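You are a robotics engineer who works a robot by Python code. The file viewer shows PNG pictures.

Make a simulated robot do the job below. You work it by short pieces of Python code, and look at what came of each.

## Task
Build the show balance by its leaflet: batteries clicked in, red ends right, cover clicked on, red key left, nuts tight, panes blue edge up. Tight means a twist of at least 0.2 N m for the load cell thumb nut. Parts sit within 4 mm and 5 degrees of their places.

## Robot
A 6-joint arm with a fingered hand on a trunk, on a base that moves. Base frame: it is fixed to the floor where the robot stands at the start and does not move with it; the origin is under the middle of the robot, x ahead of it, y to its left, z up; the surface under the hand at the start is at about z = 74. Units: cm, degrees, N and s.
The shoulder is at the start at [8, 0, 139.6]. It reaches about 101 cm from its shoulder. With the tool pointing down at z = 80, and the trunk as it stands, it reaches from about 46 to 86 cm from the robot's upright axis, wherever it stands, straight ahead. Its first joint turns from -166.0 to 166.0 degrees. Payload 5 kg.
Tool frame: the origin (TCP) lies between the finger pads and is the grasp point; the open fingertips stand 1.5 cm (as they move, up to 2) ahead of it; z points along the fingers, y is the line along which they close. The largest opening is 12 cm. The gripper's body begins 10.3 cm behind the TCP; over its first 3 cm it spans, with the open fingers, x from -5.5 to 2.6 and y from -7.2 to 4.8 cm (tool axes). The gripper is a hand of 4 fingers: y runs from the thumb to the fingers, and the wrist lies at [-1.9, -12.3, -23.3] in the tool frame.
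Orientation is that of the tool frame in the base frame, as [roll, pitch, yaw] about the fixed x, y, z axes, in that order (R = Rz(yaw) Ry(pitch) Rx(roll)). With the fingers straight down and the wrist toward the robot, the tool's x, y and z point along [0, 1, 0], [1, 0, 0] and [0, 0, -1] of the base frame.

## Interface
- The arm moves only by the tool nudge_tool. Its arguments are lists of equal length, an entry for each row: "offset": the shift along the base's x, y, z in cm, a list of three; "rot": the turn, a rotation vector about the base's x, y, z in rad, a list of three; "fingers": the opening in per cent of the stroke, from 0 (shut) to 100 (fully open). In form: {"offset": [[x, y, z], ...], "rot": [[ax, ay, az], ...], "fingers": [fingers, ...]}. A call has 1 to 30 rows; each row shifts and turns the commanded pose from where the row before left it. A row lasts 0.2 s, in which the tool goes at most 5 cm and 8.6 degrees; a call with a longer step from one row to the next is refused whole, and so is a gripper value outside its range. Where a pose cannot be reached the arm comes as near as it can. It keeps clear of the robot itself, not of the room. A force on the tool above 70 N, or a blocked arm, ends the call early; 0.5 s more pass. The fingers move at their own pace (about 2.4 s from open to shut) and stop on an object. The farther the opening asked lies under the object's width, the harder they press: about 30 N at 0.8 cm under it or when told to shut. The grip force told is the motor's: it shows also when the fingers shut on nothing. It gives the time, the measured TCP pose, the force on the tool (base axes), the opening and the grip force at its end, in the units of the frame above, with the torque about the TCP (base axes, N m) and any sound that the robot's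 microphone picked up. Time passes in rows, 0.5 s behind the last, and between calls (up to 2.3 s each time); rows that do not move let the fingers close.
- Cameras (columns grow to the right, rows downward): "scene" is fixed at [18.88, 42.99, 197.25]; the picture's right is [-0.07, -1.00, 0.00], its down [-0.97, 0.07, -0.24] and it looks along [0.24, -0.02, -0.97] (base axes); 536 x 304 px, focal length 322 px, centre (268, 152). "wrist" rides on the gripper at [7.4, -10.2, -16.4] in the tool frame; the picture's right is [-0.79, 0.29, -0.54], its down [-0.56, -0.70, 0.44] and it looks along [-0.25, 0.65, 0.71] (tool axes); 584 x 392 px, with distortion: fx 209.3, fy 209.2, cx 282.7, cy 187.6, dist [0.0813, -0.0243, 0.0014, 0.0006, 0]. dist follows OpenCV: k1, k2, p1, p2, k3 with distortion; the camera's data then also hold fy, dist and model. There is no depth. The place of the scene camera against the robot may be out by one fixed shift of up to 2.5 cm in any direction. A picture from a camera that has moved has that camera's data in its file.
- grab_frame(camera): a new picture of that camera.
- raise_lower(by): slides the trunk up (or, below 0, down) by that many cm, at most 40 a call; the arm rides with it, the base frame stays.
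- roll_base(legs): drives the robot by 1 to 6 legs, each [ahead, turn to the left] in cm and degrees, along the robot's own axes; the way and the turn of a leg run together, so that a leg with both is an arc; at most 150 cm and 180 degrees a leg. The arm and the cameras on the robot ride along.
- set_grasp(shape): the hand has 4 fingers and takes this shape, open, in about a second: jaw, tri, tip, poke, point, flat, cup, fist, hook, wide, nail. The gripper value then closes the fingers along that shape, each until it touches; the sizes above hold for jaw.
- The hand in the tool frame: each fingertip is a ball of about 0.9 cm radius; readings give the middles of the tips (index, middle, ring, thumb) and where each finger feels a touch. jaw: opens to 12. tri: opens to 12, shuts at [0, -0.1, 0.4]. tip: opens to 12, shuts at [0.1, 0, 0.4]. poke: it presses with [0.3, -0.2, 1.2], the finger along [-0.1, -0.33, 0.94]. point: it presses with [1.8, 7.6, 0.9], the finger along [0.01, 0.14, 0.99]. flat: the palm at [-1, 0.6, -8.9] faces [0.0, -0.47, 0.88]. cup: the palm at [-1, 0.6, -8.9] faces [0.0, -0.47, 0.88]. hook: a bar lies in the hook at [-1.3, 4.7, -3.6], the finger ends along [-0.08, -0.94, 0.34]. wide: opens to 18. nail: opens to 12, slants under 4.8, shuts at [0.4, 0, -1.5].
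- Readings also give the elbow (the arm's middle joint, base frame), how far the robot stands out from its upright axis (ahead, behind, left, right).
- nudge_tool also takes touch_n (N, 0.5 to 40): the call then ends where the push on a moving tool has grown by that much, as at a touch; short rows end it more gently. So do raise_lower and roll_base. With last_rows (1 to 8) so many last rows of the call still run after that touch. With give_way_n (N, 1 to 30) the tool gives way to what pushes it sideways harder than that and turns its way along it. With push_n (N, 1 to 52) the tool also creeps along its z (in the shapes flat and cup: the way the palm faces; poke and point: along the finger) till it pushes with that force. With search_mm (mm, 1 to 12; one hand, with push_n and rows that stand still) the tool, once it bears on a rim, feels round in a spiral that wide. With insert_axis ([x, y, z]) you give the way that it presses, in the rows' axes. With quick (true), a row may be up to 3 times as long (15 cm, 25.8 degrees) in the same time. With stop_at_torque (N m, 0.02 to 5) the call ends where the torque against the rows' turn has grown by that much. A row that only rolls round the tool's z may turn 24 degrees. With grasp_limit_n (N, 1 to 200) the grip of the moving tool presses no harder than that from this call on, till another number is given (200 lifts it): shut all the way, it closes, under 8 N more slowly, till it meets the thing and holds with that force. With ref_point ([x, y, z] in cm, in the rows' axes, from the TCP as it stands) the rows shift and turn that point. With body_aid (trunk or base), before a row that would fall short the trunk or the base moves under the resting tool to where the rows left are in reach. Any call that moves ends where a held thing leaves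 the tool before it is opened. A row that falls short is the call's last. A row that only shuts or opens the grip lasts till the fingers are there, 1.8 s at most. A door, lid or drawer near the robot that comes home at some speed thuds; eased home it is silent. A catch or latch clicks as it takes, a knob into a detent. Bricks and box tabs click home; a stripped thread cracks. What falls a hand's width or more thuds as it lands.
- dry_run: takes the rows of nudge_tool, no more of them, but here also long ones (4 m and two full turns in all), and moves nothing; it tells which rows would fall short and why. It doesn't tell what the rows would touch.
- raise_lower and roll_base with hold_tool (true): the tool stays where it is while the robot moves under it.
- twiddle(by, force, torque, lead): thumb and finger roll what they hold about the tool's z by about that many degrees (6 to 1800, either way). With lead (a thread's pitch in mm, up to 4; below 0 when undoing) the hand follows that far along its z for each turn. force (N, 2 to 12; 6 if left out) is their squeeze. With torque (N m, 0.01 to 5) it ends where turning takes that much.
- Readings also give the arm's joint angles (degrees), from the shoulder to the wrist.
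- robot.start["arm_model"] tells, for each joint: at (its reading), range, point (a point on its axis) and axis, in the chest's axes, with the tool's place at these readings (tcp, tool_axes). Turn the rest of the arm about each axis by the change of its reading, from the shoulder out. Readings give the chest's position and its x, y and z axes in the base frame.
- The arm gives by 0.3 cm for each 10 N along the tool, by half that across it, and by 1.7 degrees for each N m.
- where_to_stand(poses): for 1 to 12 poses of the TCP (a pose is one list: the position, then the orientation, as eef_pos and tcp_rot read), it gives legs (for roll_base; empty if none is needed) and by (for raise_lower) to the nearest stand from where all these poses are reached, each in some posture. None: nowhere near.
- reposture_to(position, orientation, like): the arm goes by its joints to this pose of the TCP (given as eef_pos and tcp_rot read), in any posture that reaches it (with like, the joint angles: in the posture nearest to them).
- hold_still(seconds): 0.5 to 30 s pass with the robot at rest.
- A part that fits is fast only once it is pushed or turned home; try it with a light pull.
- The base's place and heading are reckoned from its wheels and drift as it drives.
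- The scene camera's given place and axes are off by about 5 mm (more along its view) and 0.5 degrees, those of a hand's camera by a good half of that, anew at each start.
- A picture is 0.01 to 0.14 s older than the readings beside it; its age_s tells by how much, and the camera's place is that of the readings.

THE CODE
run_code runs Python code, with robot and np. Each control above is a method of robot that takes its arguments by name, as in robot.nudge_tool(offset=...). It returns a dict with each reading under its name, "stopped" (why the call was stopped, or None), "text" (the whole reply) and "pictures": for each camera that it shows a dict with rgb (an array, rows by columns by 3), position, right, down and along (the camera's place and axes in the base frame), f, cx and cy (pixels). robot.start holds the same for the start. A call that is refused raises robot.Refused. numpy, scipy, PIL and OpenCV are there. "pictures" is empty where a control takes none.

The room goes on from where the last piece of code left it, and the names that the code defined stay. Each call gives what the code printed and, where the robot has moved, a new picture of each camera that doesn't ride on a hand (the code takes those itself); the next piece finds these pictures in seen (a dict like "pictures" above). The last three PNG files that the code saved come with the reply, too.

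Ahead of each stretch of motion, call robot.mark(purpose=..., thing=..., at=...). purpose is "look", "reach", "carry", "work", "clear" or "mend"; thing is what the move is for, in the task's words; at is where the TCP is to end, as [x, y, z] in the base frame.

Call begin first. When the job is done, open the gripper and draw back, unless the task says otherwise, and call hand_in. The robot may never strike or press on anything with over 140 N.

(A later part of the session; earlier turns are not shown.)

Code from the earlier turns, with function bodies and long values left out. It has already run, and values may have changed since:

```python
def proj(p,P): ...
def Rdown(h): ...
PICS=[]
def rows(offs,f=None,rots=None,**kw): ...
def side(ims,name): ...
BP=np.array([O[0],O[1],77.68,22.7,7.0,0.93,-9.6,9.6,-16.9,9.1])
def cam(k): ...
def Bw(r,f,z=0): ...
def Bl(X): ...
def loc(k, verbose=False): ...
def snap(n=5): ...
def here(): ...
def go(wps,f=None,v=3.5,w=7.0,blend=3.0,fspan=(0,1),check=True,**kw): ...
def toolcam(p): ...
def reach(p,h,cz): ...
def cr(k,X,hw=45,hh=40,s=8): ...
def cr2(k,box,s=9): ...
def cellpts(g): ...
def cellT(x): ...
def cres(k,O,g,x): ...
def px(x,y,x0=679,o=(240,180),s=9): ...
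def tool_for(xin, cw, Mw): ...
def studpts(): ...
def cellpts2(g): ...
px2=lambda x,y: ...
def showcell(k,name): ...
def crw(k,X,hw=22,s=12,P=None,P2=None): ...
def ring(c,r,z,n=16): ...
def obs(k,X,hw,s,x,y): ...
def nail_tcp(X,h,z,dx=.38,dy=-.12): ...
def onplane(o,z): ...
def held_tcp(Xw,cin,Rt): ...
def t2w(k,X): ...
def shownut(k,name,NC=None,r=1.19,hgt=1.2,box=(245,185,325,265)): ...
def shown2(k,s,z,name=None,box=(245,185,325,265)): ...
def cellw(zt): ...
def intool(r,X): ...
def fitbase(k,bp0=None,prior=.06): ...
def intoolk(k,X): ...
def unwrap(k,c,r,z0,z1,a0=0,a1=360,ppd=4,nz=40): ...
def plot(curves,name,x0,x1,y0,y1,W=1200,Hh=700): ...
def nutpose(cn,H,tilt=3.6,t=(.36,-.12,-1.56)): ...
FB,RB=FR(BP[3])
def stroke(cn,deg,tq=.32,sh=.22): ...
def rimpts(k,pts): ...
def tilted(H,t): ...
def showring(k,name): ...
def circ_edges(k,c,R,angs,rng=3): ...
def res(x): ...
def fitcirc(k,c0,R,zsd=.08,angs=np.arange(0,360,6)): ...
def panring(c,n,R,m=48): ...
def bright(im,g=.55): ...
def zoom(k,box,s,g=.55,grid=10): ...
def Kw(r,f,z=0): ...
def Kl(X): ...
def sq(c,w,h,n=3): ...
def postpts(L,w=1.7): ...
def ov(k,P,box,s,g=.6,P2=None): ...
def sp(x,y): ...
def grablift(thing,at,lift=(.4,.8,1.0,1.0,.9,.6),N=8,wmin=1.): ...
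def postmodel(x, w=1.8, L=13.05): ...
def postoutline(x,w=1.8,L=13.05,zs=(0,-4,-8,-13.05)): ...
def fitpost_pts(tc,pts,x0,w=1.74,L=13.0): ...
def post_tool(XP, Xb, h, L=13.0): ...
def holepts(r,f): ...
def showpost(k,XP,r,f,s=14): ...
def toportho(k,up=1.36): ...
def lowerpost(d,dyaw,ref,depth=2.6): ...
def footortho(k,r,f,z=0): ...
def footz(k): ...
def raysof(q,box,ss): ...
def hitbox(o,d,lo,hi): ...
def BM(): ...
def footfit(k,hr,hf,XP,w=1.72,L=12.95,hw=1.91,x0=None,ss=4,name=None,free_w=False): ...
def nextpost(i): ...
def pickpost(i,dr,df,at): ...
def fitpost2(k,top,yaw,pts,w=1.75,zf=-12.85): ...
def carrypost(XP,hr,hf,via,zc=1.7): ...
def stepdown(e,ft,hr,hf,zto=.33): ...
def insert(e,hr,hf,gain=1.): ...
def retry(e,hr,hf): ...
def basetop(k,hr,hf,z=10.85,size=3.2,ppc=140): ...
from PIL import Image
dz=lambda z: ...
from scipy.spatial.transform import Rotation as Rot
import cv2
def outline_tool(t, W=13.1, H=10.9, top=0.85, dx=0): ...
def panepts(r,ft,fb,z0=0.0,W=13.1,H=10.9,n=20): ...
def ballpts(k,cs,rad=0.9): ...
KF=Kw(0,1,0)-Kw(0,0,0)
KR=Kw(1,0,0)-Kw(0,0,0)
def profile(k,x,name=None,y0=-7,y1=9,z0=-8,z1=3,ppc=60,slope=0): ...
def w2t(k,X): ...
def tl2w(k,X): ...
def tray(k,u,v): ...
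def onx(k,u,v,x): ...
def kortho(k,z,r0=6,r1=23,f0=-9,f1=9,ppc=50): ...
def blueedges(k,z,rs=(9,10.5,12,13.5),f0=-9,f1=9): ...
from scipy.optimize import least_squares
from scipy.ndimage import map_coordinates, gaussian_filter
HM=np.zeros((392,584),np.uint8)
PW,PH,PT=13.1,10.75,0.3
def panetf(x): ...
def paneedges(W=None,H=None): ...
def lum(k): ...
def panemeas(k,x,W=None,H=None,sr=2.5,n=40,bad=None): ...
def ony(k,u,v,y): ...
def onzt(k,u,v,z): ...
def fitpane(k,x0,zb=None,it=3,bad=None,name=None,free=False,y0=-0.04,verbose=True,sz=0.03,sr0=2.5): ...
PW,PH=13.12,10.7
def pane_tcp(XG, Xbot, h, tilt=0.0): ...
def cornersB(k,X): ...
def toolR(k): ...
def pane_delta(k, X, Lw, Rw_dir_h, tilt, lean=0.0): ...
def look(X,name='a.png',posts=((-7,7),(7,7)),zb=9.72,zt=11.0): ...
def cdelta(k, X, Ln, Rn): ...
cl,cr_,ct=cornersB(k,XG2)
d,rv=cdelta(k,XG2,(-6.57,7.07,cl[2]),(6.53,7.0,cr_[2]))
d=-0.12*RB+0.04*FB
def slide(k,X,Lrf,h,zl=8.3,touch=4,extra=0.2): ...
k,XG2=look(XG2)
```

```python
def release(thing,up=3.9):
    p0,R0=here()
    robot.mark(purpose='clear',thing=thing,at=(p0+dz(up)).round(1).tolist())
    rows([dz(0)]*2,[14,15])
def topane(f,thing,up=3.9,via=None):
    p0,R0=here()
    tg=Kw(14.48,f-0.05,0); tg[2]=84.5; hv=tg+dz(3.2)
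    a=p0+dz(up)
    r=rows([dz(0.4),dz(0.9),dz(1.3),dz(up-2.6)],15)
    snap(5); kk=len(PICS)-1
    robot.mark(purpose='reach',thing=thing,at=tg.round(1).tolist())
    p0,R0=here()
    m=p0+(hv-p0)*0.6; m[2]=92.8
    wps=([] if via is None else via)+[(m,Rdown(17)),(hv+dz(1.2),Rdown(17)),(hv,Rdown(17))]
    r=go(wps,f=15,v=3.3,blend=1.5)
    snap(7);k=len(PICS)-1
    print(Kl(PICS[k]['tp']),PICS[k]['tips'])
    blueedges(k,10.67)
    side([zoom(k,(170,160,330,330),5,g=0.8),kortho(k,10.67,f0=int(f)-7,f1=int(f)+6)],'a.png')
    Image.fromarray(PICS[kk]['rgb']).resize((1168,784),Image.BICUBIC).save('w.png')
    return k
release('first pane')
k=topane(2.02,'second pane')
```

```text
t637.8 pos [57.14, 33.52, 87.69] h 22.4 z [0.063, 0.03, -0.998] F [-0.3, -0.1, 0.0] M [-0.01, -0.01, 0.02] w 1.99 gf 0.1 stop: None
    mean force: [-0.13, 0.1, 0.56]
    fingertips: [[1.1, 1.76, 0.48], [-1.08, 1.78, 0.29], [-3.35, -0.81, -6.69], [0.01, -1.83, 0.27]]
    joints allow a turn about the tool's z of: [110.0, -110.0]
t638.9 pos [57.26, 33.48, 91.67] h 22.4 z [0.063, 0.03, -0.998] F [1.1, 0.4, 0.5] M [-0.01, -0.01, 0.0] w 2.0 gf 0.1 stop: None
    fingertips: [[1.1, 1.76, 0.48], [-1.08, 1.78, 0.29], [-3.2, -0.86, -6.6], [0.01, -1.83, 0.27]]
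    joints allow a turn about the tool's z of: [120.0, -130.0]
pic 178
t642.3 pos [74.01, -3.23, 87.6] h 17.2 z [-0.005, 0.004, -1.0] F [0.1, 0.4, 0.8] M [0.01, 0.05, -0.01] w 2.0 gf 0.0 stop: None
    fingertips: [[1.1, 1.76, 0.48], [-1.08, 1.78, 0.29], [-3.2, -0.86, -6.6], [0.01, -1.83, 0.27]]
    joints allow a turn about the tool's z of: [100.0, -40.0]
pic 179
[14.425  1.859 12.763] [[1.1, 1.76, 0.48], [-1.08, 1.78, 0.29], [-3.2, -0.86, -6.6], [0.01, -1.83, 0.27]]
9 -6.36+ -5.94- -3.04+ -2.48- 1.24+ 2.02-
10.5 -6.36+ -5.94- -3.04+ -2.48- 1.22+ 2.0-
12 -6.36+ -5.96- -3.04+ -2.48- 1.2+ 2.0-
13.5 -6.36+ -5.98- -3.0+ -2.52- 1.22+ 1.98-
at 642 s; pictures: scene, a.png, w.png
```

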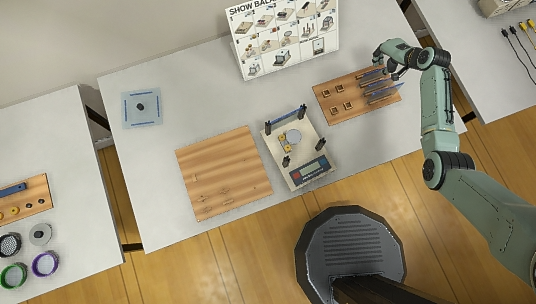

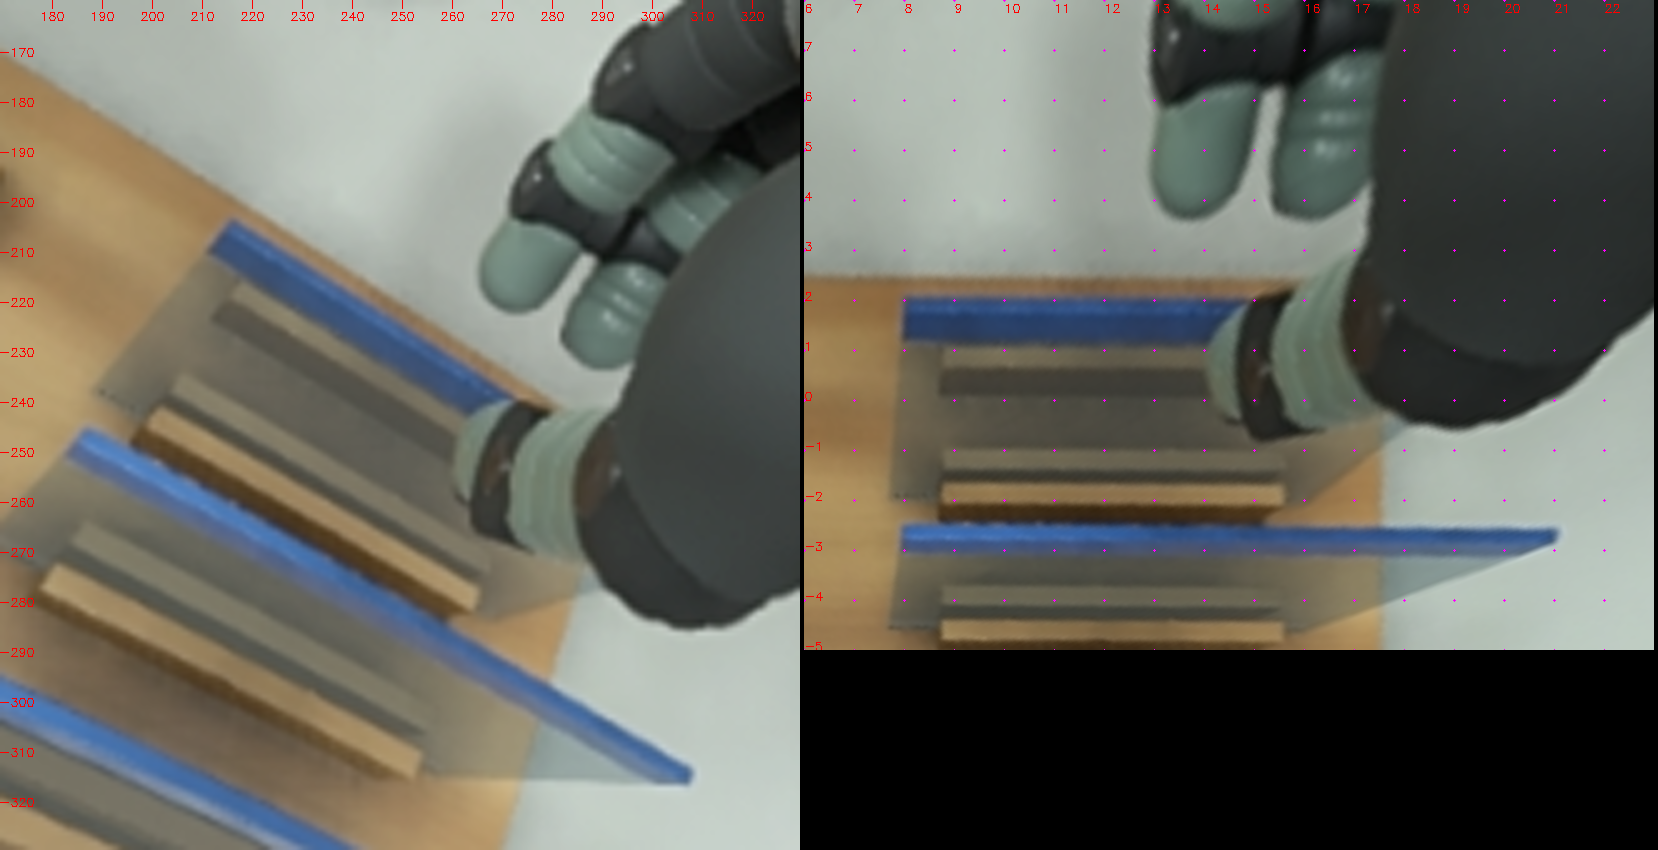

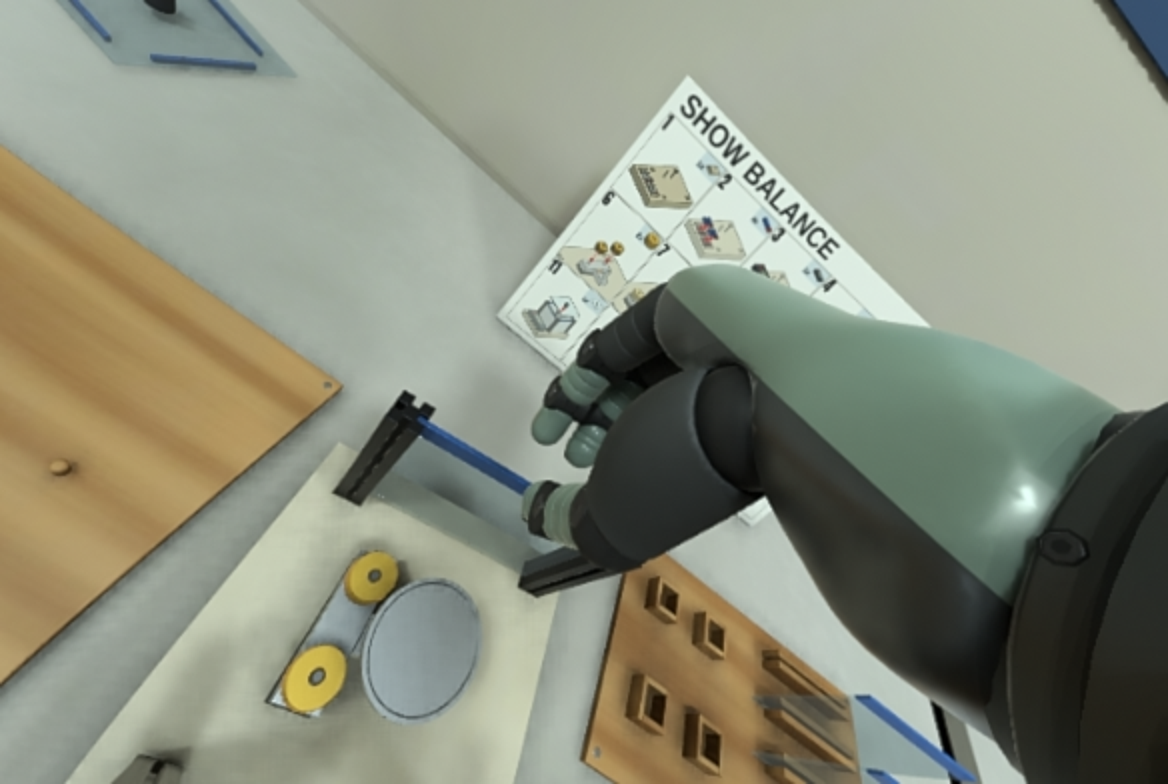

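```python
def takepane(k,rc,fc,thing,lift=True):
    t=Kl(PICS[k]['tp'])
    d=(rc+0.02-t[0])*KR+(fc+0.02-t[1])*KF; H=t[2]-9.7
    print(d,H)
    r=rows([d/2+dz(-0.3),d/2+dz(-0.5)]+[dz(-(H-1.15)/4)]*4+[dz(-0.35)],15,touch_n=3)
    if r['stopped']: return None
    r=rows([dz(0)]*4,0,grasp_limit_n=15)
    snap(7);kk=len(PICS)-1
    zb=PICS[kk]['tp'][2]-74.82
    print('zb',zb)
    side([zoom(kk,(170,150,330,310),6,g=0.8)],'a.png')
    return zb
zb=takepane(k,14.52,1.87,'second pane')
```

```text
[ 0.063 -0.101  0.   ] 3.063109190022704
t644.2 pos [74.05, -3.25, 84.55] h 16.7 z [-0.003, -0.001, -1.0] F [0.3, 0.3, 0.0] M [0.01, -0.04, -0.01] w 2.0 gf 0.0 stop: None
    fingertips: [[1.1, 1.76, 0.48], [-1.08, 1.78, 0.29], [-3.2, -0.86, -6.6], [0.01, -1.83, 0.27]]
    joints allow a turn about the tool's z of: [90.0, -30.0]
t646.4 pos [74.06, -3.22, 84.54] h 16.8 z [-0.003, -0.001, -1.0] F [0.0, 0.2, -0.5] M [0.0, -0.03, -0.02] w 0.0 gf 15.0 stop: None
    mean force: [0.06, 0.19, 0.05]
    fingertips: [[1.15, 0.61, 0.41], [-1.11, 0.56, 0.5], [-3.31, -0.72, -7.54], [-0.04, -1.01, 0.3]]
    touch: [[1.06, -0.02, 0.45], [-1.12, -0.14, 0.46], -, [-0.04, -0.29, 0.28]]
    joints allow a turn about the tool's z of: [90.0, -30.0]
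pic 180
zb 9.762265027322144
at 646 s; pictures: scene, a.png
```

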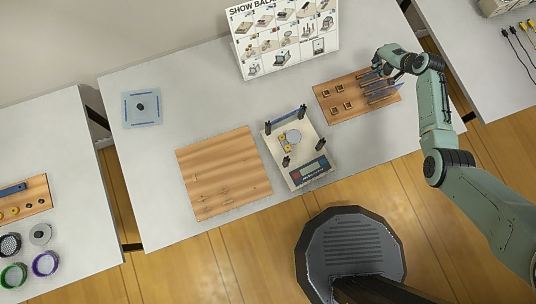

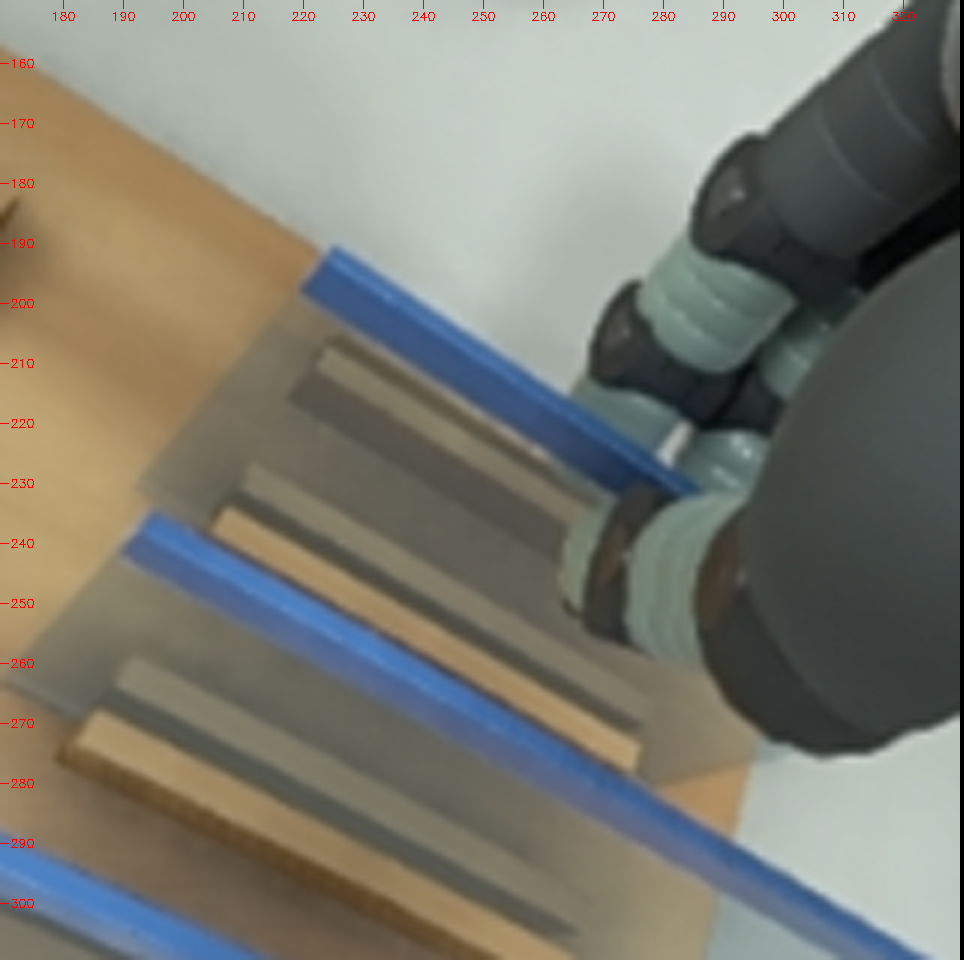

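```python
SIDE=dict(o=(-7,0),q=1)
def Sw(a,b,z):
    q=np.radians(90*SIDE['q']); r0,f0=SIDE['o']
    return Bw(r0+a*np.cos(q)-b*np.sin(q),f0+a*np.sin(q)+b*np.cos(q),z)
def Sl(X):
    q=np.radians(90*SIDE['q']); r,f,z=Bl(X); r-=SIDE['o'][0]; f-=SIDE['o'][1]
    return np.array([r*np.cos(q)+f*np.sin(q),-r*np.sin(q)+f*np.cos(q),z])
def Sh(): return BP[3]+90*SIDE['q']
def SA(): return Sw(1,0,0)-Sw(0,0,0)
def SB(): return Sw(0,1,0)-Sw(0,0,0)
def cornersS(k,X):
    T=panetf(X); return [Sl(tl2w(k,T(p)[0])) for p in ([PW/2,0,PH],[-PW/2,0,PH],[0,0,0])]
def sortho(k,a,b,z,hw=1.6,ppc=200,X=None,g=0.6):
    s=np.arange(-hw,hw,1/ppc)+0.5/ppc; A,B=np.meshgrid(s,-s)
    P=Sw(a,b,z)+A.reshape(-1,1)*SA()+B.reshape(-1,1)*SB()
    uv=proj(cam(k),P).reshape(len(s),len(s),2).astype(np.float32)
    im=cv2.remap(bright(PICS[k]['rgb'],g),uv[...,0],uv[...,1],cv2.INTER_CUBIC)
    f=lambda u,v:(int((u+hw)*ppc),int((hw-v)*ppc))
    for t in np.arange(-1.5,1.51,0.1):
        L=12 if abs(t*2-round(t*2))<1e-6 else 5
        cv2.line(im,f(t,hw),(f(t,hw)[0],L),(255,0,0),1); cv2.line(im,f(-hw,t),(L,f(-hw,t)[1]),(255,0,0),1)
    w,gw,gd=0.875,0.22,0.375
    pts=[]
    for qq in range(4):
        Rq=np.array([[np.cos(qq*np.pi/2),-np.sin(qq*np.pi/2)],[np.sin(qq*np.pi/2),np.cos(qq*np.pi/2)]])
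        pts+=[Rq@np.array(p) for p in [(w,-w),(w,-gw),(gd,-gw),(gd,gw),(w,gw),(w,w)]]
    for p in pts: cv2.circle(im,f(*p),2,(255,255,0),-1)
    return im
def looks(X,zb,sr0=2.5,pic=True,y0=-0.08):
    snap(9);k=len(PICS)-1
    loc(k)
    X=fitpane(k,X,zb=zb,sz=0.1,name='a.png' if pic else None,sr0=sr0,y0=y0)
    print('corners',[c.round(2) for c in cornersS(k,X)])
    side([sortho(k,a,0,11.0) for a in (-7,7)],'b.png')
    return k,X
def carrypane(zb,thing,XG0=None):
    X=np.array([0.05,-0.08,zb-PH,3.3,-0.2,-0.6,PW,PH]) if XG0 is None else XG0
    pt,Rt=pane_tcp(X,Sw(0.05,0,11+1.5),Sh(),-2.4)
    p0,R0=here()
    robot.mark(purpose='carry',thing=thing,at=(pt-dz(12.5)).round(1).tolist())
    w0=p0+dz(11.5)
    w2=p0+(pt-p0)*0.4; w2[2]=pt[2]+1.2
    Rm=Rot.from_rotvec(Rot.from_matrix(Rt@R0.T).as_rotvec()*0.4).as_matrix()@R0
    r=rows([dz(0.4),dz(0.8),dz(1.2)],0)
    r=go([(w0,R0),(w2,Rm),(pt+dz(1.0),Rt),(pt,Rt)],f=0,v=3.0,w=6.0,blend=2.0)
    return X
X0=carrypane(zb,'second pane')
k,XG=looks(X0,zb,sr0=3.5)
Image.fromarray(PICS[k]['rgb']).resize((1168,784),Image.BICUBIC).save('w.png')
```

```text
t647.5 pos [74.1, -3.24, 87.01] h 16.7 z [-0.002, 0.001, -1.0] F [0.1, 0.7, -0.9] M [0.01, 0.01, -0.02] w 0.0 gf 15.3 stop: None
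    fingertips: [[1.15, 0.61, 0.41], [-1.1, 0.57, 0.36], [-3.25, -0.54, -7.87], [0.04, -1.1, 0.34]]
    touch: [[1.21, -0.03, 0.4], [-1.16, -0.16, 0.44], -, [-0.02, -0.41, 0.39]]
    joints allow a turn about the tool's z of: [100.0, -40.0]
t652.2 pos [47.76, 37.29, 100.18] h 112.8 z [0.013, 0.06, -0.998] F [-1.4, -0.2, -1.0] M [0.0, -0.03, 0.0] w 0.0 gf 15.1 stop: None
    fingertips: [[1.26, 0.72, 0.53], [-1.1, 0.57, 0.36], [-3.25, -0.54, -7.87], [0.11, -0.99, 0.39]]
    touch: [[1.2, -0.02, 0.4], [-1.05, -0.03, 0.44], -, [-0.04, -0.34, 0.31]]
    joints allow a turn about the tool's z of: [160.0, -30.0]
pic 181
loc 181 [ 0.002 -0.132  0.098 -0.078  0.007  0.058] 30 rms 0.75
pane 181 [ 0.06 -0.13 -0.83  1.91 -0.83  2.8  13.12 10.7 ] n {'top': 12, 'left': 40, 'bot': 8, 'right': 19} rms 0.13 
  bottom L [ 6.47 -0.17  9.96] R [-6.64 -0.81  9.75]
corners [array([-6.4 ,  0.27, 12.18]), array([ 6.69, -0.43, 12.79]), array([-0.37, -0.25, 23.17])]
at 652 s; pictures: scene, a.png, b.png, w.png
```

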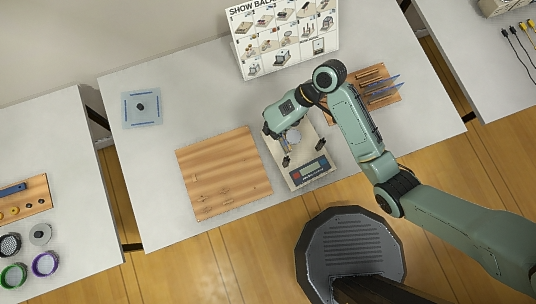

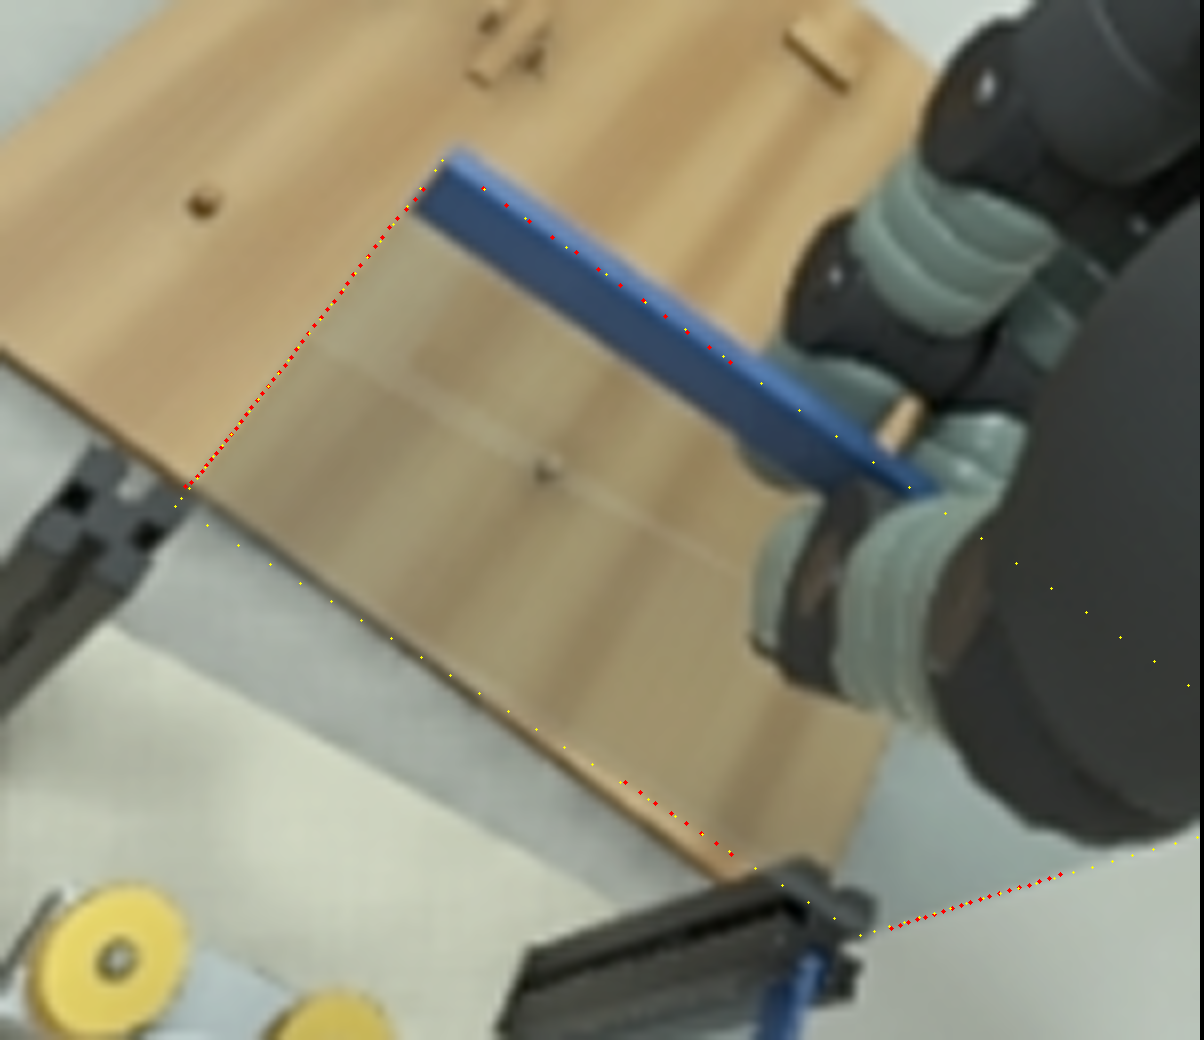

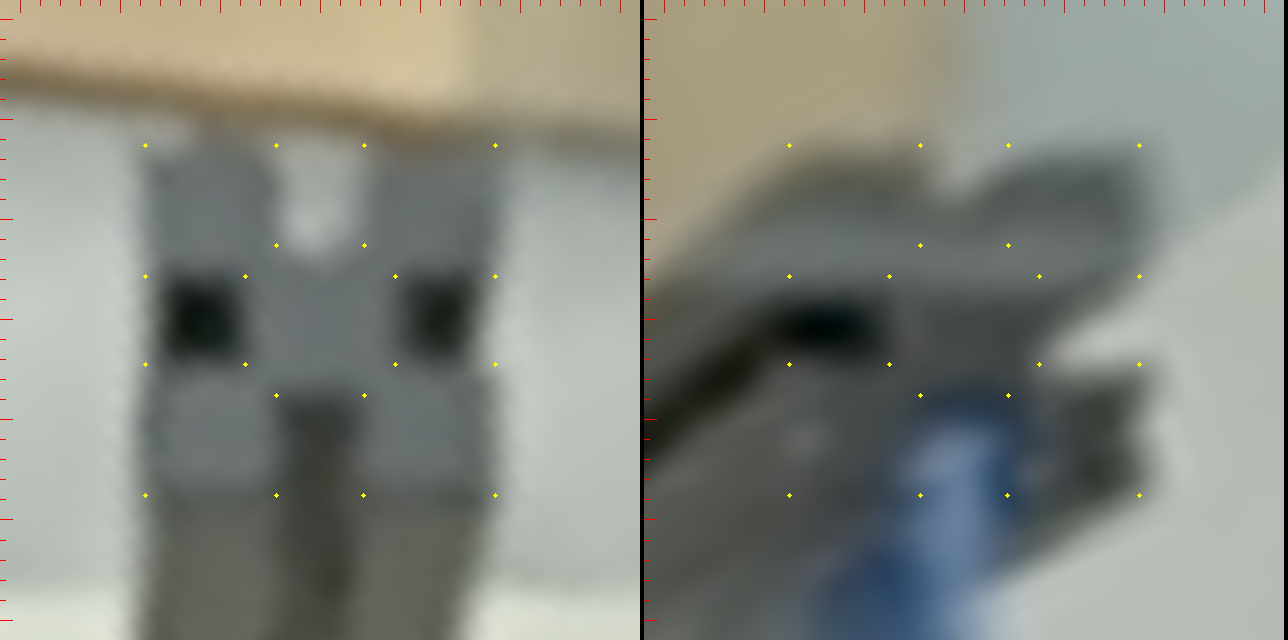

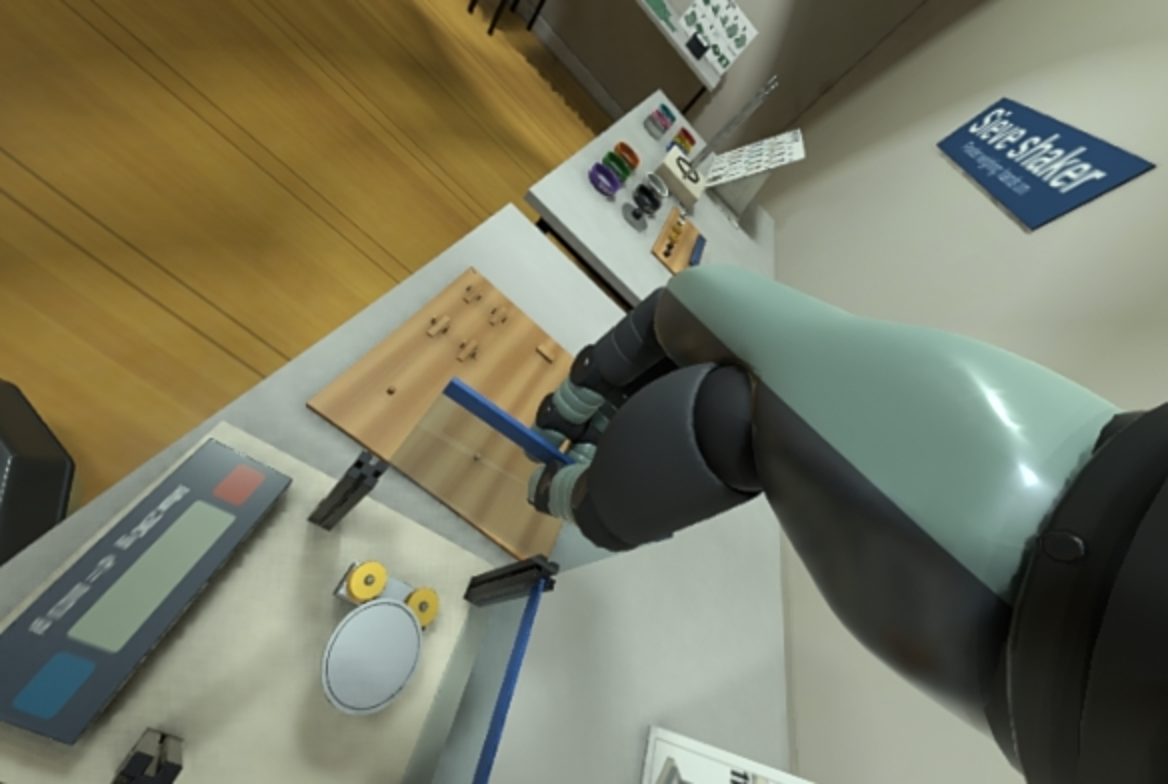

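```python
HB=1.0
def paneedges(W=None,H=None,hb=None):
    W=W or PW;H=H or PH;t=PT/2;hb=hb or HB
    return dict(top=((-W/2,t,0),(W/2,t,0)),left=((W/2,0,0),(W/2,0,H)),bot=((W/2,-t,H),(-W/2,-t,H)),right=((-W/2,-t,H),(-W/2,-t,0)),bl=((W/2,-t,hb),(-W/2,-t,hb)))
def panemeas(k,x,W=None,H=None,sr=2.5,n=40,bad=None):
    rgb=PICS[k]['rgb'].astype(float); L=lum(k); Rc=rgb[...,0]; C=cam(k); T=panetf(x); out=[]
    cen=proj(C,tl2w(k,T([0,0,5]))).ravel()
    for nm,(a,b) in paneedges(W,H).items():
        a=np.array(a,float);b=np.array(b,float)
        ss=np.linspace(0.04,0.96,n)
        uv=proj(C,tl2w(k,T(a+(b-a)*ss[:,None]))); uv2=proj(C,tl2w(k,T(a+(b-a)*(ss[:,None]+0.01))))
        for s,u,u2 in zip(ss,uv,uv2):
            if HM[int(u[1]),int(u[0])]: continue
            if bad is not None and bad[int(u[1]),int(u[0])]: continue
            t=(u2-u)/np.linalg.norm(u2-u); nn=np.array([-t[1],t[0]])
            if nn@(u-cen)<0: nn=-nn
            if nm=='bl': nn=-nn
            ds=np.arange(-sr-1.5,sr+1.51,0.1)
            I=Rc-(0.6*rgb[...,2] if nm=='top' else 0)
            pr=np.mean([map_coordinates(I,[(u[1]+ds*nn[1]+j*t[1]),(u[0]+ds*nn[0]+j*t[0])],order=3,mode='nearest',prefilter=False) for j in (-1,0,1)],0)
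            g=np.gradient(pr,0.1); m=np.abs(ds)<=sr
            i=np.argmax(np.where(m,g,-1e9))
            if abs(ds[i])>sr-0.15 or g[i]<2.0: continue
            ratio=pr[max(i-15,0)]/pr[min(i+15,len(pr)-1)]
            out.append((nm,s,u+ds[i]*nn,nn,g[i],ratio))
    return out
def fitpane(k,x0,zb=None,it=3,bad=None,name=None,free=False,y0=-0.04,verbose=True,sz=0.03,sr0=2.5,shb=0.02):
    x=np.array(list(x0[:6])+[PW,PH,HB],float); C=cam(k); xi=x.copy()
    for i in range(it):
        ms=panemeas(k,x[:6],x[6],x[7],sr=sr0 if i==0 else 1.3,bad=bad)
        ms=[m for m in ms if (m[0] in('top','bl') or m[1]<0.1 and m[0]=='left' or 0.68<m[5]<0.93)]
        def res(x):
            E=paneedges(x[6],x[7],x[8]);T=panetf(x[:6])
            P=np.array([np.array(E[m[0]][0])*(1-m[1])+np.array(E[m[0]][1])*m[1] for m in ms])
            uv=proj(C,tl2w(k,T(P)))
            r=[(u-m[2])@m[3]/0.25 for u,m in zip(uv,ms)]
            pin=T([0,0,1.3])[0]
            r+=[(pin[1]-y0)/0.06,(x[6]-PW)/(0.3 if free else 0.01),(x[7]-PH)/(0.3 if free else 0.01),(x[8]-HB)/shb]
            r+=list((x[3:6]-xi[3:6])/3.0)
            if zb is not None: r.append((T([0,0,x[7]])[0][2]-zb)/sz)
            return np.array(r)
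        s=least_squares(res,x,loss='soft_l1'); x=s.x
    T=panetf(x[:6]); cl,cr_=T([x[6]/2,0,x[7]])[0],T([-x[6]/2,0,x[7]])[0]
    if verbose: print('pane',k,x.round(2),'n',{e:sum(m[0]==e for m in ms) for e in ('top','bl','left','bot','right')},'rms %.2f'%(0.25*np.sqrt(np.mean(s.fun[:len(ms)]**2))),'\n  bottom L',cl.round(2),'R',cr_.round(2))
    if name:
        box=(170,170,320,300);sc=8
        im=np.ascontiguousarray(cv2.resize(bright(PICS[k]['rgb'],0.8)[box[1]:box[3],box[0]:box[2]],None,fx=sc,fy=sc,interpolation=cv2.INTER_CUBIC))
        for m in ms: cv2.circle(im,tuple(((m[2]-box[:2]+0.5)*sc).astype(int)),2,(255,0,0),-1)
        for a,b in paneedges(x[6],x[7],x[8]).values():
            for u in proj(C,tl2w(k,T(np.linspace(a,b,25)))): cv2.circle(im,tuple(((u-box[:2]+0.5)*sc).astype(int)),1,(255,255,0),-1)
        side([im],name)
    return x
for j,x0 in [(171,[0.08,0.01,-0.98,2.84,-1.31,0.2]),(173,[0.06,0.04,-0.99,3.31,0.53,-1.46]),(175,[0.08,0.01,-0.91,3.73,-0.26,-0.45])]:
    fitpane(j,x0,zb=9.72,sz=0.1,shb=1)
XG=fitpane(k,XG,zb=zb,sz=0.1,shb=1,y0=-0.15,name='a.png')
print(cornersS(k,XG))
```

```text
pane 171 [ 0.08  0.03 -0.96  2.99 -1.32  0.14 13.12 10.7   1.09] n {'top': 12, 'bl': 12, 'left': 39, 'bot': 40, 'right': 14} rms 0.11 
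  bottom L [ 6.4  -0.52  9.87] R [-6.72 -0.54  9.57]
pane 173 [ 0.06  0.04 -0.98  3.32  0.5  -1.46 13.12 10.7   1.09] n {'top': 12, 'bl': 12, 'left': 36, 'bot': 34, 'right': 8} rms 0.11 
  bottom L [ 6.71 -0.74  9.64] R [-6.41 -0.41  9.76]
pane 175 [ 0.07  0.01 -0.9   3.75 -0.24 -0.44 13.12 10.7   1.1 ] n {'top': 12, 'bl': 12, 'left': 31, 'bot': 34, 'right': 4} rms 0.10 
  bottom L [ 6.59 -0.74  9.8 ] R [-6.53 -0.63  9.75]
pane 181 [ 0.05 -0.09 -1.    2.56 -0.69  2.37 13.12 10.7   0.88] n {'top': 0, 'bl': 12, 'left': 40, 'bot': 15, 'right': 19} rms 0.19 
  bottom L [ 6.49 -0.3   9.78] R [-6.62 -0.84  9.61]
[array([-6.426,  0.126, 12.351]), array([ 6.667, -0.476, 12.942]), array([-0.364, -0.22 , 23.335])]
at 652 s; pictures: a.png
```

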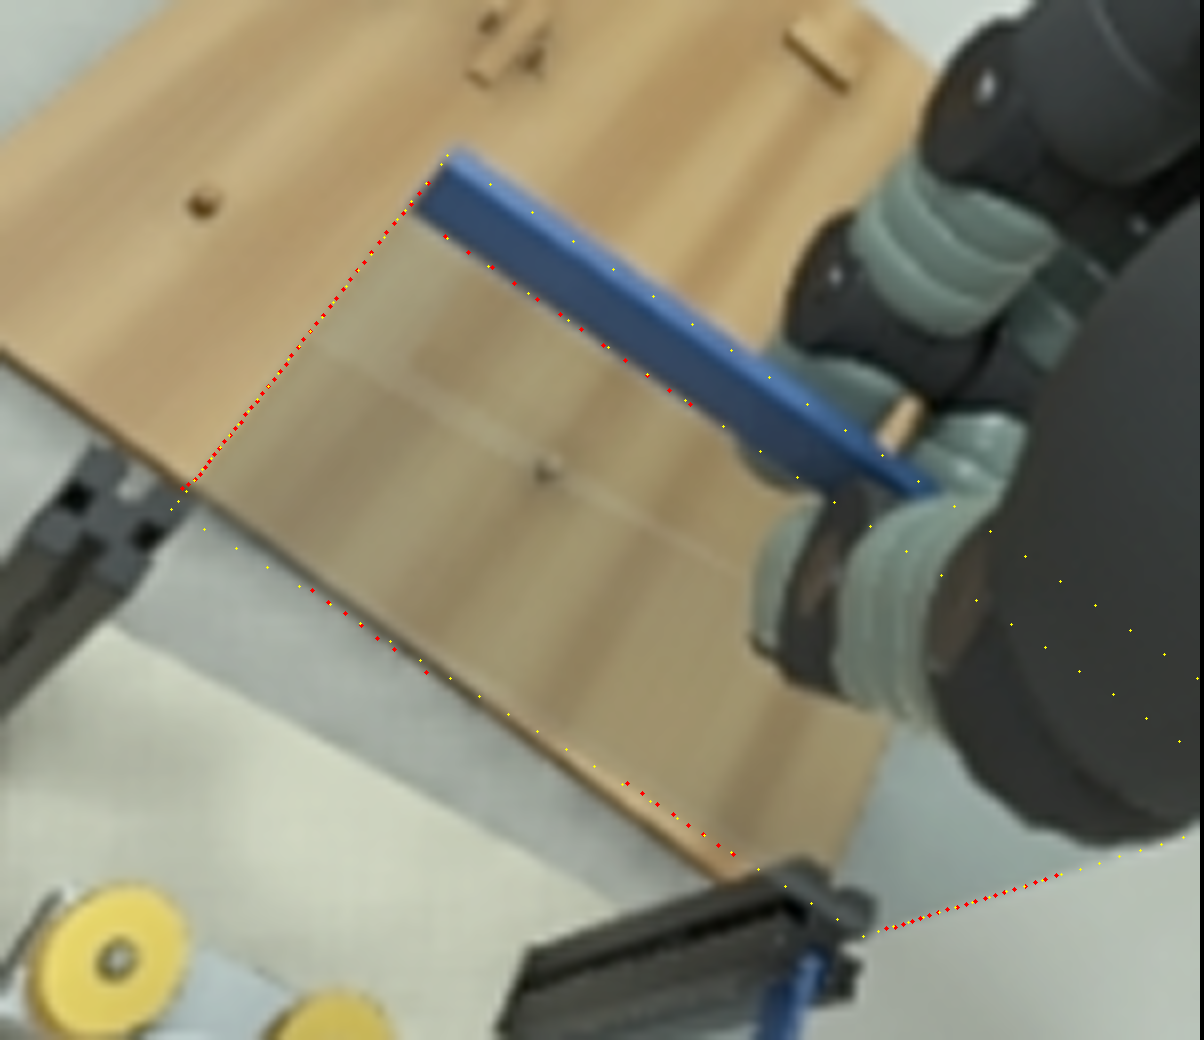

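```python
HB=1.09
def darklines(k,thr=14,grow=2):
    L=lum(k).astype(np.float32)
    cl=cv2.morphologyEx(L,cv2.MORPH_CLOSE,np.ones((5,5),np.uint8))
    m=((cl-L)>thr).astype(np.uint8)
    return cv2.dilate(m,cv2.getStructuringElement(cv2.MORPH_ELLIPSE,(2*grow+1,2*grow+1)))
def badmask(k):
    m=darklines(k)
    rgb=PICS[k]['rgb'].astype(int); blue=cv2.dilate(((rgb[...,2]-rgb[...,0])>35).astype(np.uint8),np.ones((7,7),np.uint8))
    blue[235:,:]=0
    dark=cv2.dilate((lum(k)<75).astype(np.uint8),np.ones((5,5),np.uint8))
    return ((m>0)|(dark>0))&(blue==0)
XG=fitpane(k,[0.05,0,-1.0,1.8,-0.7,4.0],zb=zb,sz=0.1,y0=-0.15,name='a.png',bad=badmask(k),sr0=3.5)
print(cornersS(k,XG))
```

```text
pane 181 [ 0.05  0.02 -1.    2.94 -0.71  2.97 13.12 10.7   1.11] n {'top': 11, 'bl': 12, 'left': 35, 'bot': 5, 'right': 16} rms 0.07 
  bottom L [ 6.48 -0.19  9.78] R [-6.62 -0.87  9.6 ]
[array([-6.418,  0.235, 12.357]), array([ 6.667, -0.503, 12.952]), array([-0.36 , -0.108, 23.343])]
at 652 s; pictures: a.png
```

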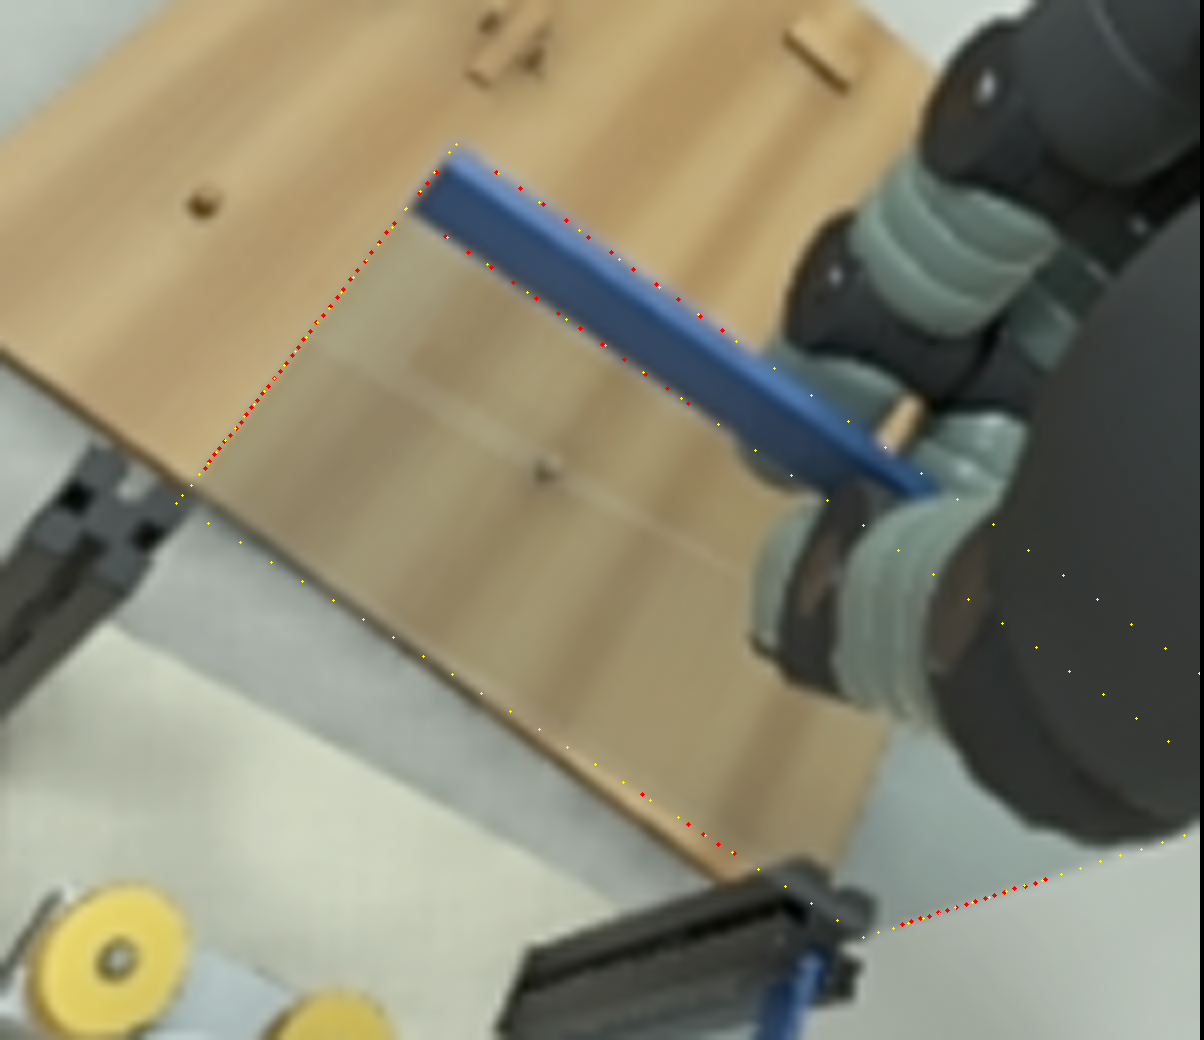

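```python
def looks(X,zb,sr0=2.5,pic=True,y0=-0.12):
    snap(9);k=len(PICS)-1
    loc(k)
    X=fitpane(k,X,zb=zb,sz=0.1,name='a.png' if pic else None,sr0=sr0,y0=y0,bad=badmask(k))
    print('corners',[c.round(2) for c in cornersS(k,X)])
    side([sortho(k,a,0,11.0) for a in (-7,7)],'b.png')
    return k,X
def approach(k,X,bl,br,al=-6.48,z=11.35,tilt=-2.7):
    d,rv=pane_delta(k,X,Sw(al,bl,z),Sh()+np.degrees((br-bl)/13.1),tilt)
    print(d.round(2),np.degrees(rv).round(2))
    Z=np.zeros(3)
    return rows([np.r_[d[:2]*0.5,d[2]*0.15],np.r_[d[:2]*0.5,d[2]*0.25],dz(d[2]*0.3),dz(d[2]*0.3),dz(0)],0,rots=[rv/2,rv/2,Z,Z,Z])
r=approach(k,XG,0.0,-0.04)
k,XG=looks(XG,zb)
```

```text
[-0.1   0.06 -1.  ] [ 0.03 -0.1   3.05]
t653.4 pos [47.64, 37.27, 99.03] h 115.5 z [0.01, 0.072, -0.997] F [-0.1, 0.6, -0.4] M [0.02, 0.01, 0.02] w 0.0 gf 14.9 stop: None
    fingertips: [[1.26, 0.72, 0.53], [-1.1, 0.57, 0.36], [-3.25, -0.54, -7.87], [0.11, -0.99, 0.39]]
    touch: [[1.2, 0.03, 0.43], [-1.0, -0.14, 0.41], -, [-0.03, -0.32, 0.27]]
    joints allow a turn about the tool's z of: [170.0, -30.0]
pic 182
loc 182 [ 0.002  0.011  0.125 -0.013  0.     0.009] 26 rms 0.62
pane 182 [ 0.07 -0.05 -0.94  3.4  -0.73  2.85 13.12 10.7   1.11] n {'top': 11, 'bl': 12, 'left': 29, 'bot': 12, 'right': 13} rms 0.09 
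  bottom L [ 6.5  -0.36  9.83] R [-6.6  -1.01  9.65]
corners [array([-6.45,  0.2 , 11.18]), array([ 6.65,  0.09, 11.86]), array([-0.45,  0.11, 22.21])]
at 653 s; pictures: scene, a.png, b.png
```

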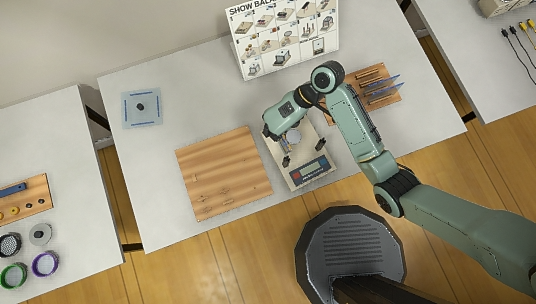

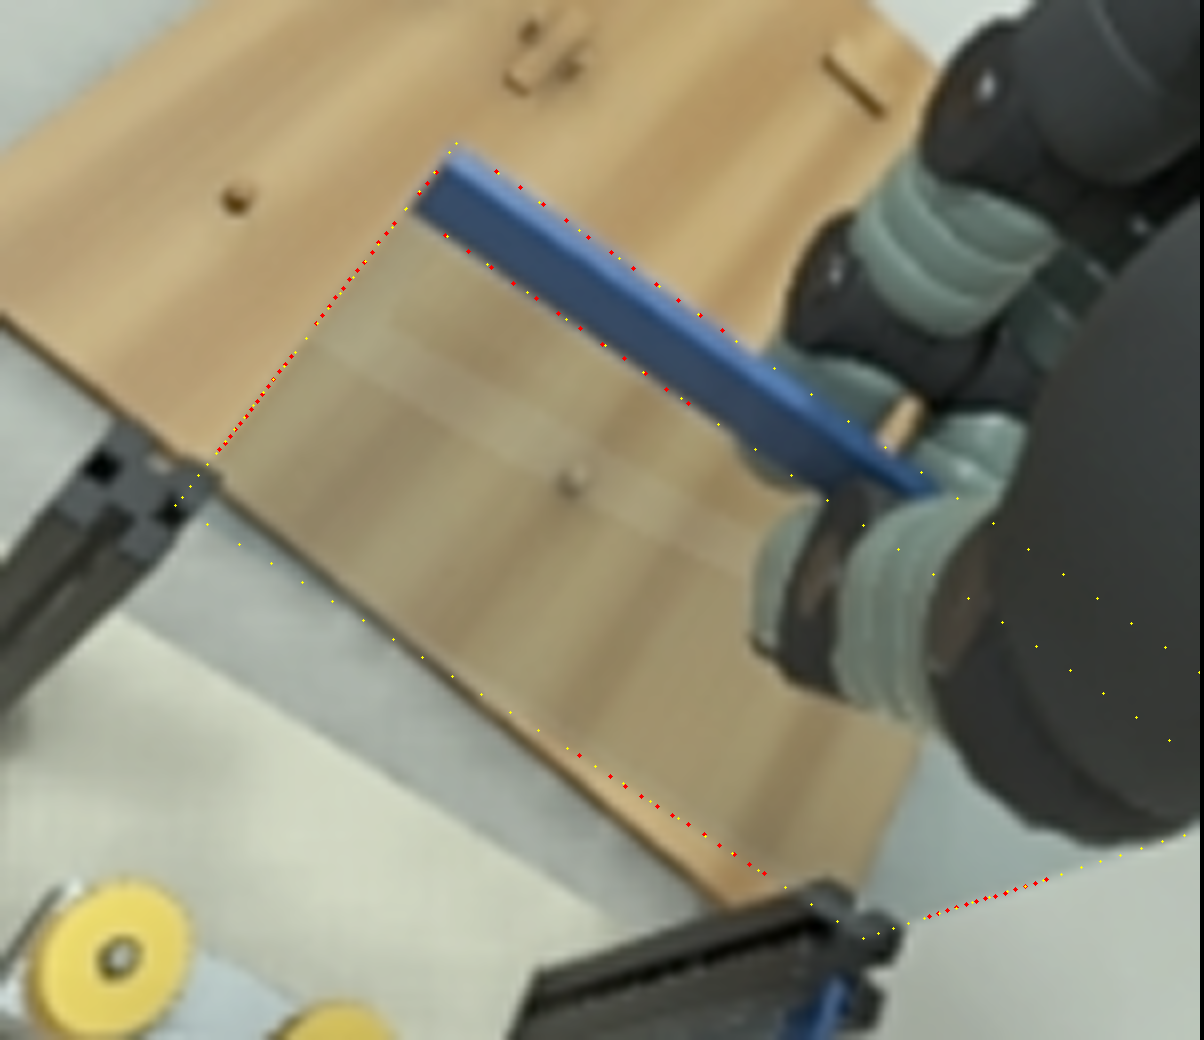

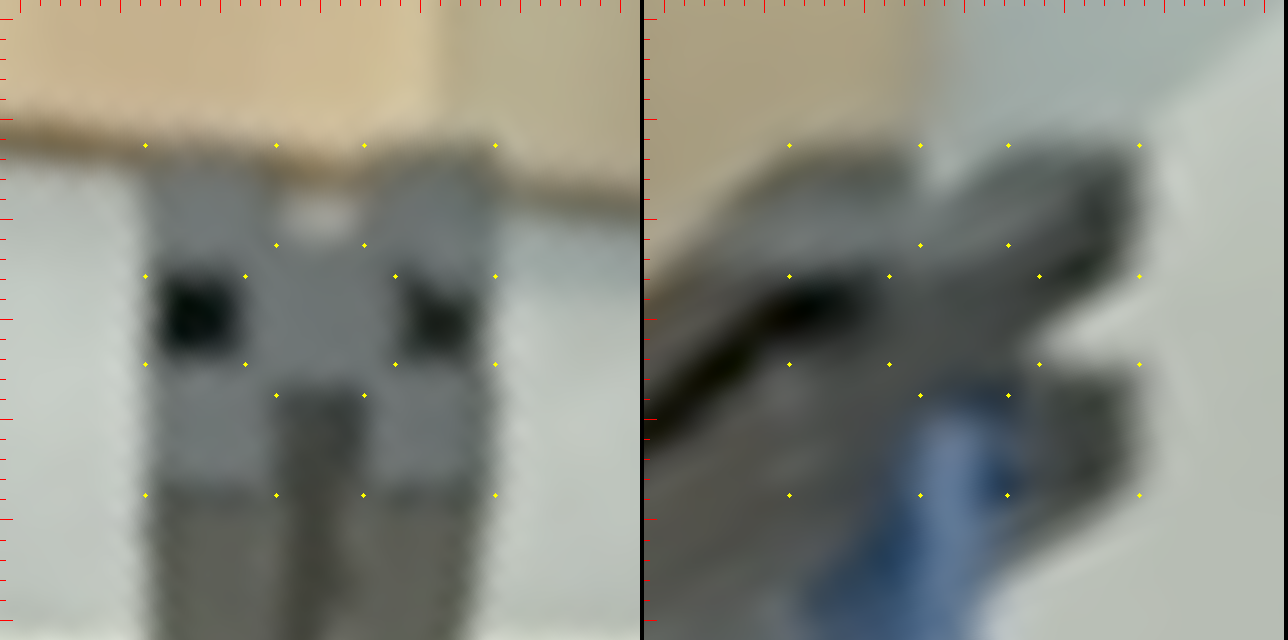

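```python
def sdelta(k,X,Ln,Rn):
    cl,cr_,ct=cornersS(k,X)
    a=Sw(*cr_)-Sw(*cl); b=Sw(*Rn)-Sw(*Ln); a/=np.linalg.norm(a); b/=np.linalg.norm(b)
    rv=np.cross(a,b); Rm=Rot.from_rotvec(rv).as_matrix()
    o,_=toolR(k)
    return Sw(*Ln)+Rm@(o-Sw(*cl))-o,rv
def shift(k,X,al,bl,br,dzz=0.0):
    cl,cr_,ct=cornersS(k,X)
    d,rv=sdelta(k,X,(al,bl,cl[2]+dzz),(al+cr_[0]-cl[0],br,cr_[2]+dzz))
    print(d.round(2),np.degrees(rv).round(2))
    return rows([d/2,d/2,dz(0)],0,rots=[rv/2,rv/2,np.zeros(3)])
r=shift(k,XG,-6.5,0.0,0.0)
k,XG=looks(XG,zb,pic=False)
```

```text
[ 0.01 -0.15 -0.  ] [-0.02 -0.01  0.47]
t654.1 pos [47.58, 37.12, 99.3] h 116.1 z [0.011, 0.073, -0.997] F [-0.1, 0.1, -1.4] M [0.02, -0.02, 0.01] w 0.0 gf 15.1 stop: None
    fingertips: [[1.26, 0.72, 0.53], [-1.1, 0.57, 0.36], [-3.25, -0.54, -7.87], [0.11, -0.99, 0.39]]
    touch: [[1.16, -0.04, 0.36], [-1.03, -0.1, 0.44], -, [0.04, -0.3, 0.27]]
    joints allow a turn about the tool's z of: [170.0, -30.0]
pic 183
loc 183 [ 0.059  0.035  0.067 -0.    -0.018 -0.004] 26 rms 0.56
pane 183 [ 0.09 -0.06 -0.96  3.38 -0.55  2.82 13.12 10.7   1.1 ] n {'top': 11, 'bl': 12, 'left': 31, 'bot': 13, 'right': 12} rms 0.09 
  bottom L [ 6.56 -0.37  9.8 ] R [-6.55 -1.01  9.65]
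corners [array([-6.49, -0.05, 11.27]), array([ 6.61, -0.02, 11.93]), array([-0.48, -0.08, 22.29])]
at 654 s; pictures: scene, b.png
```

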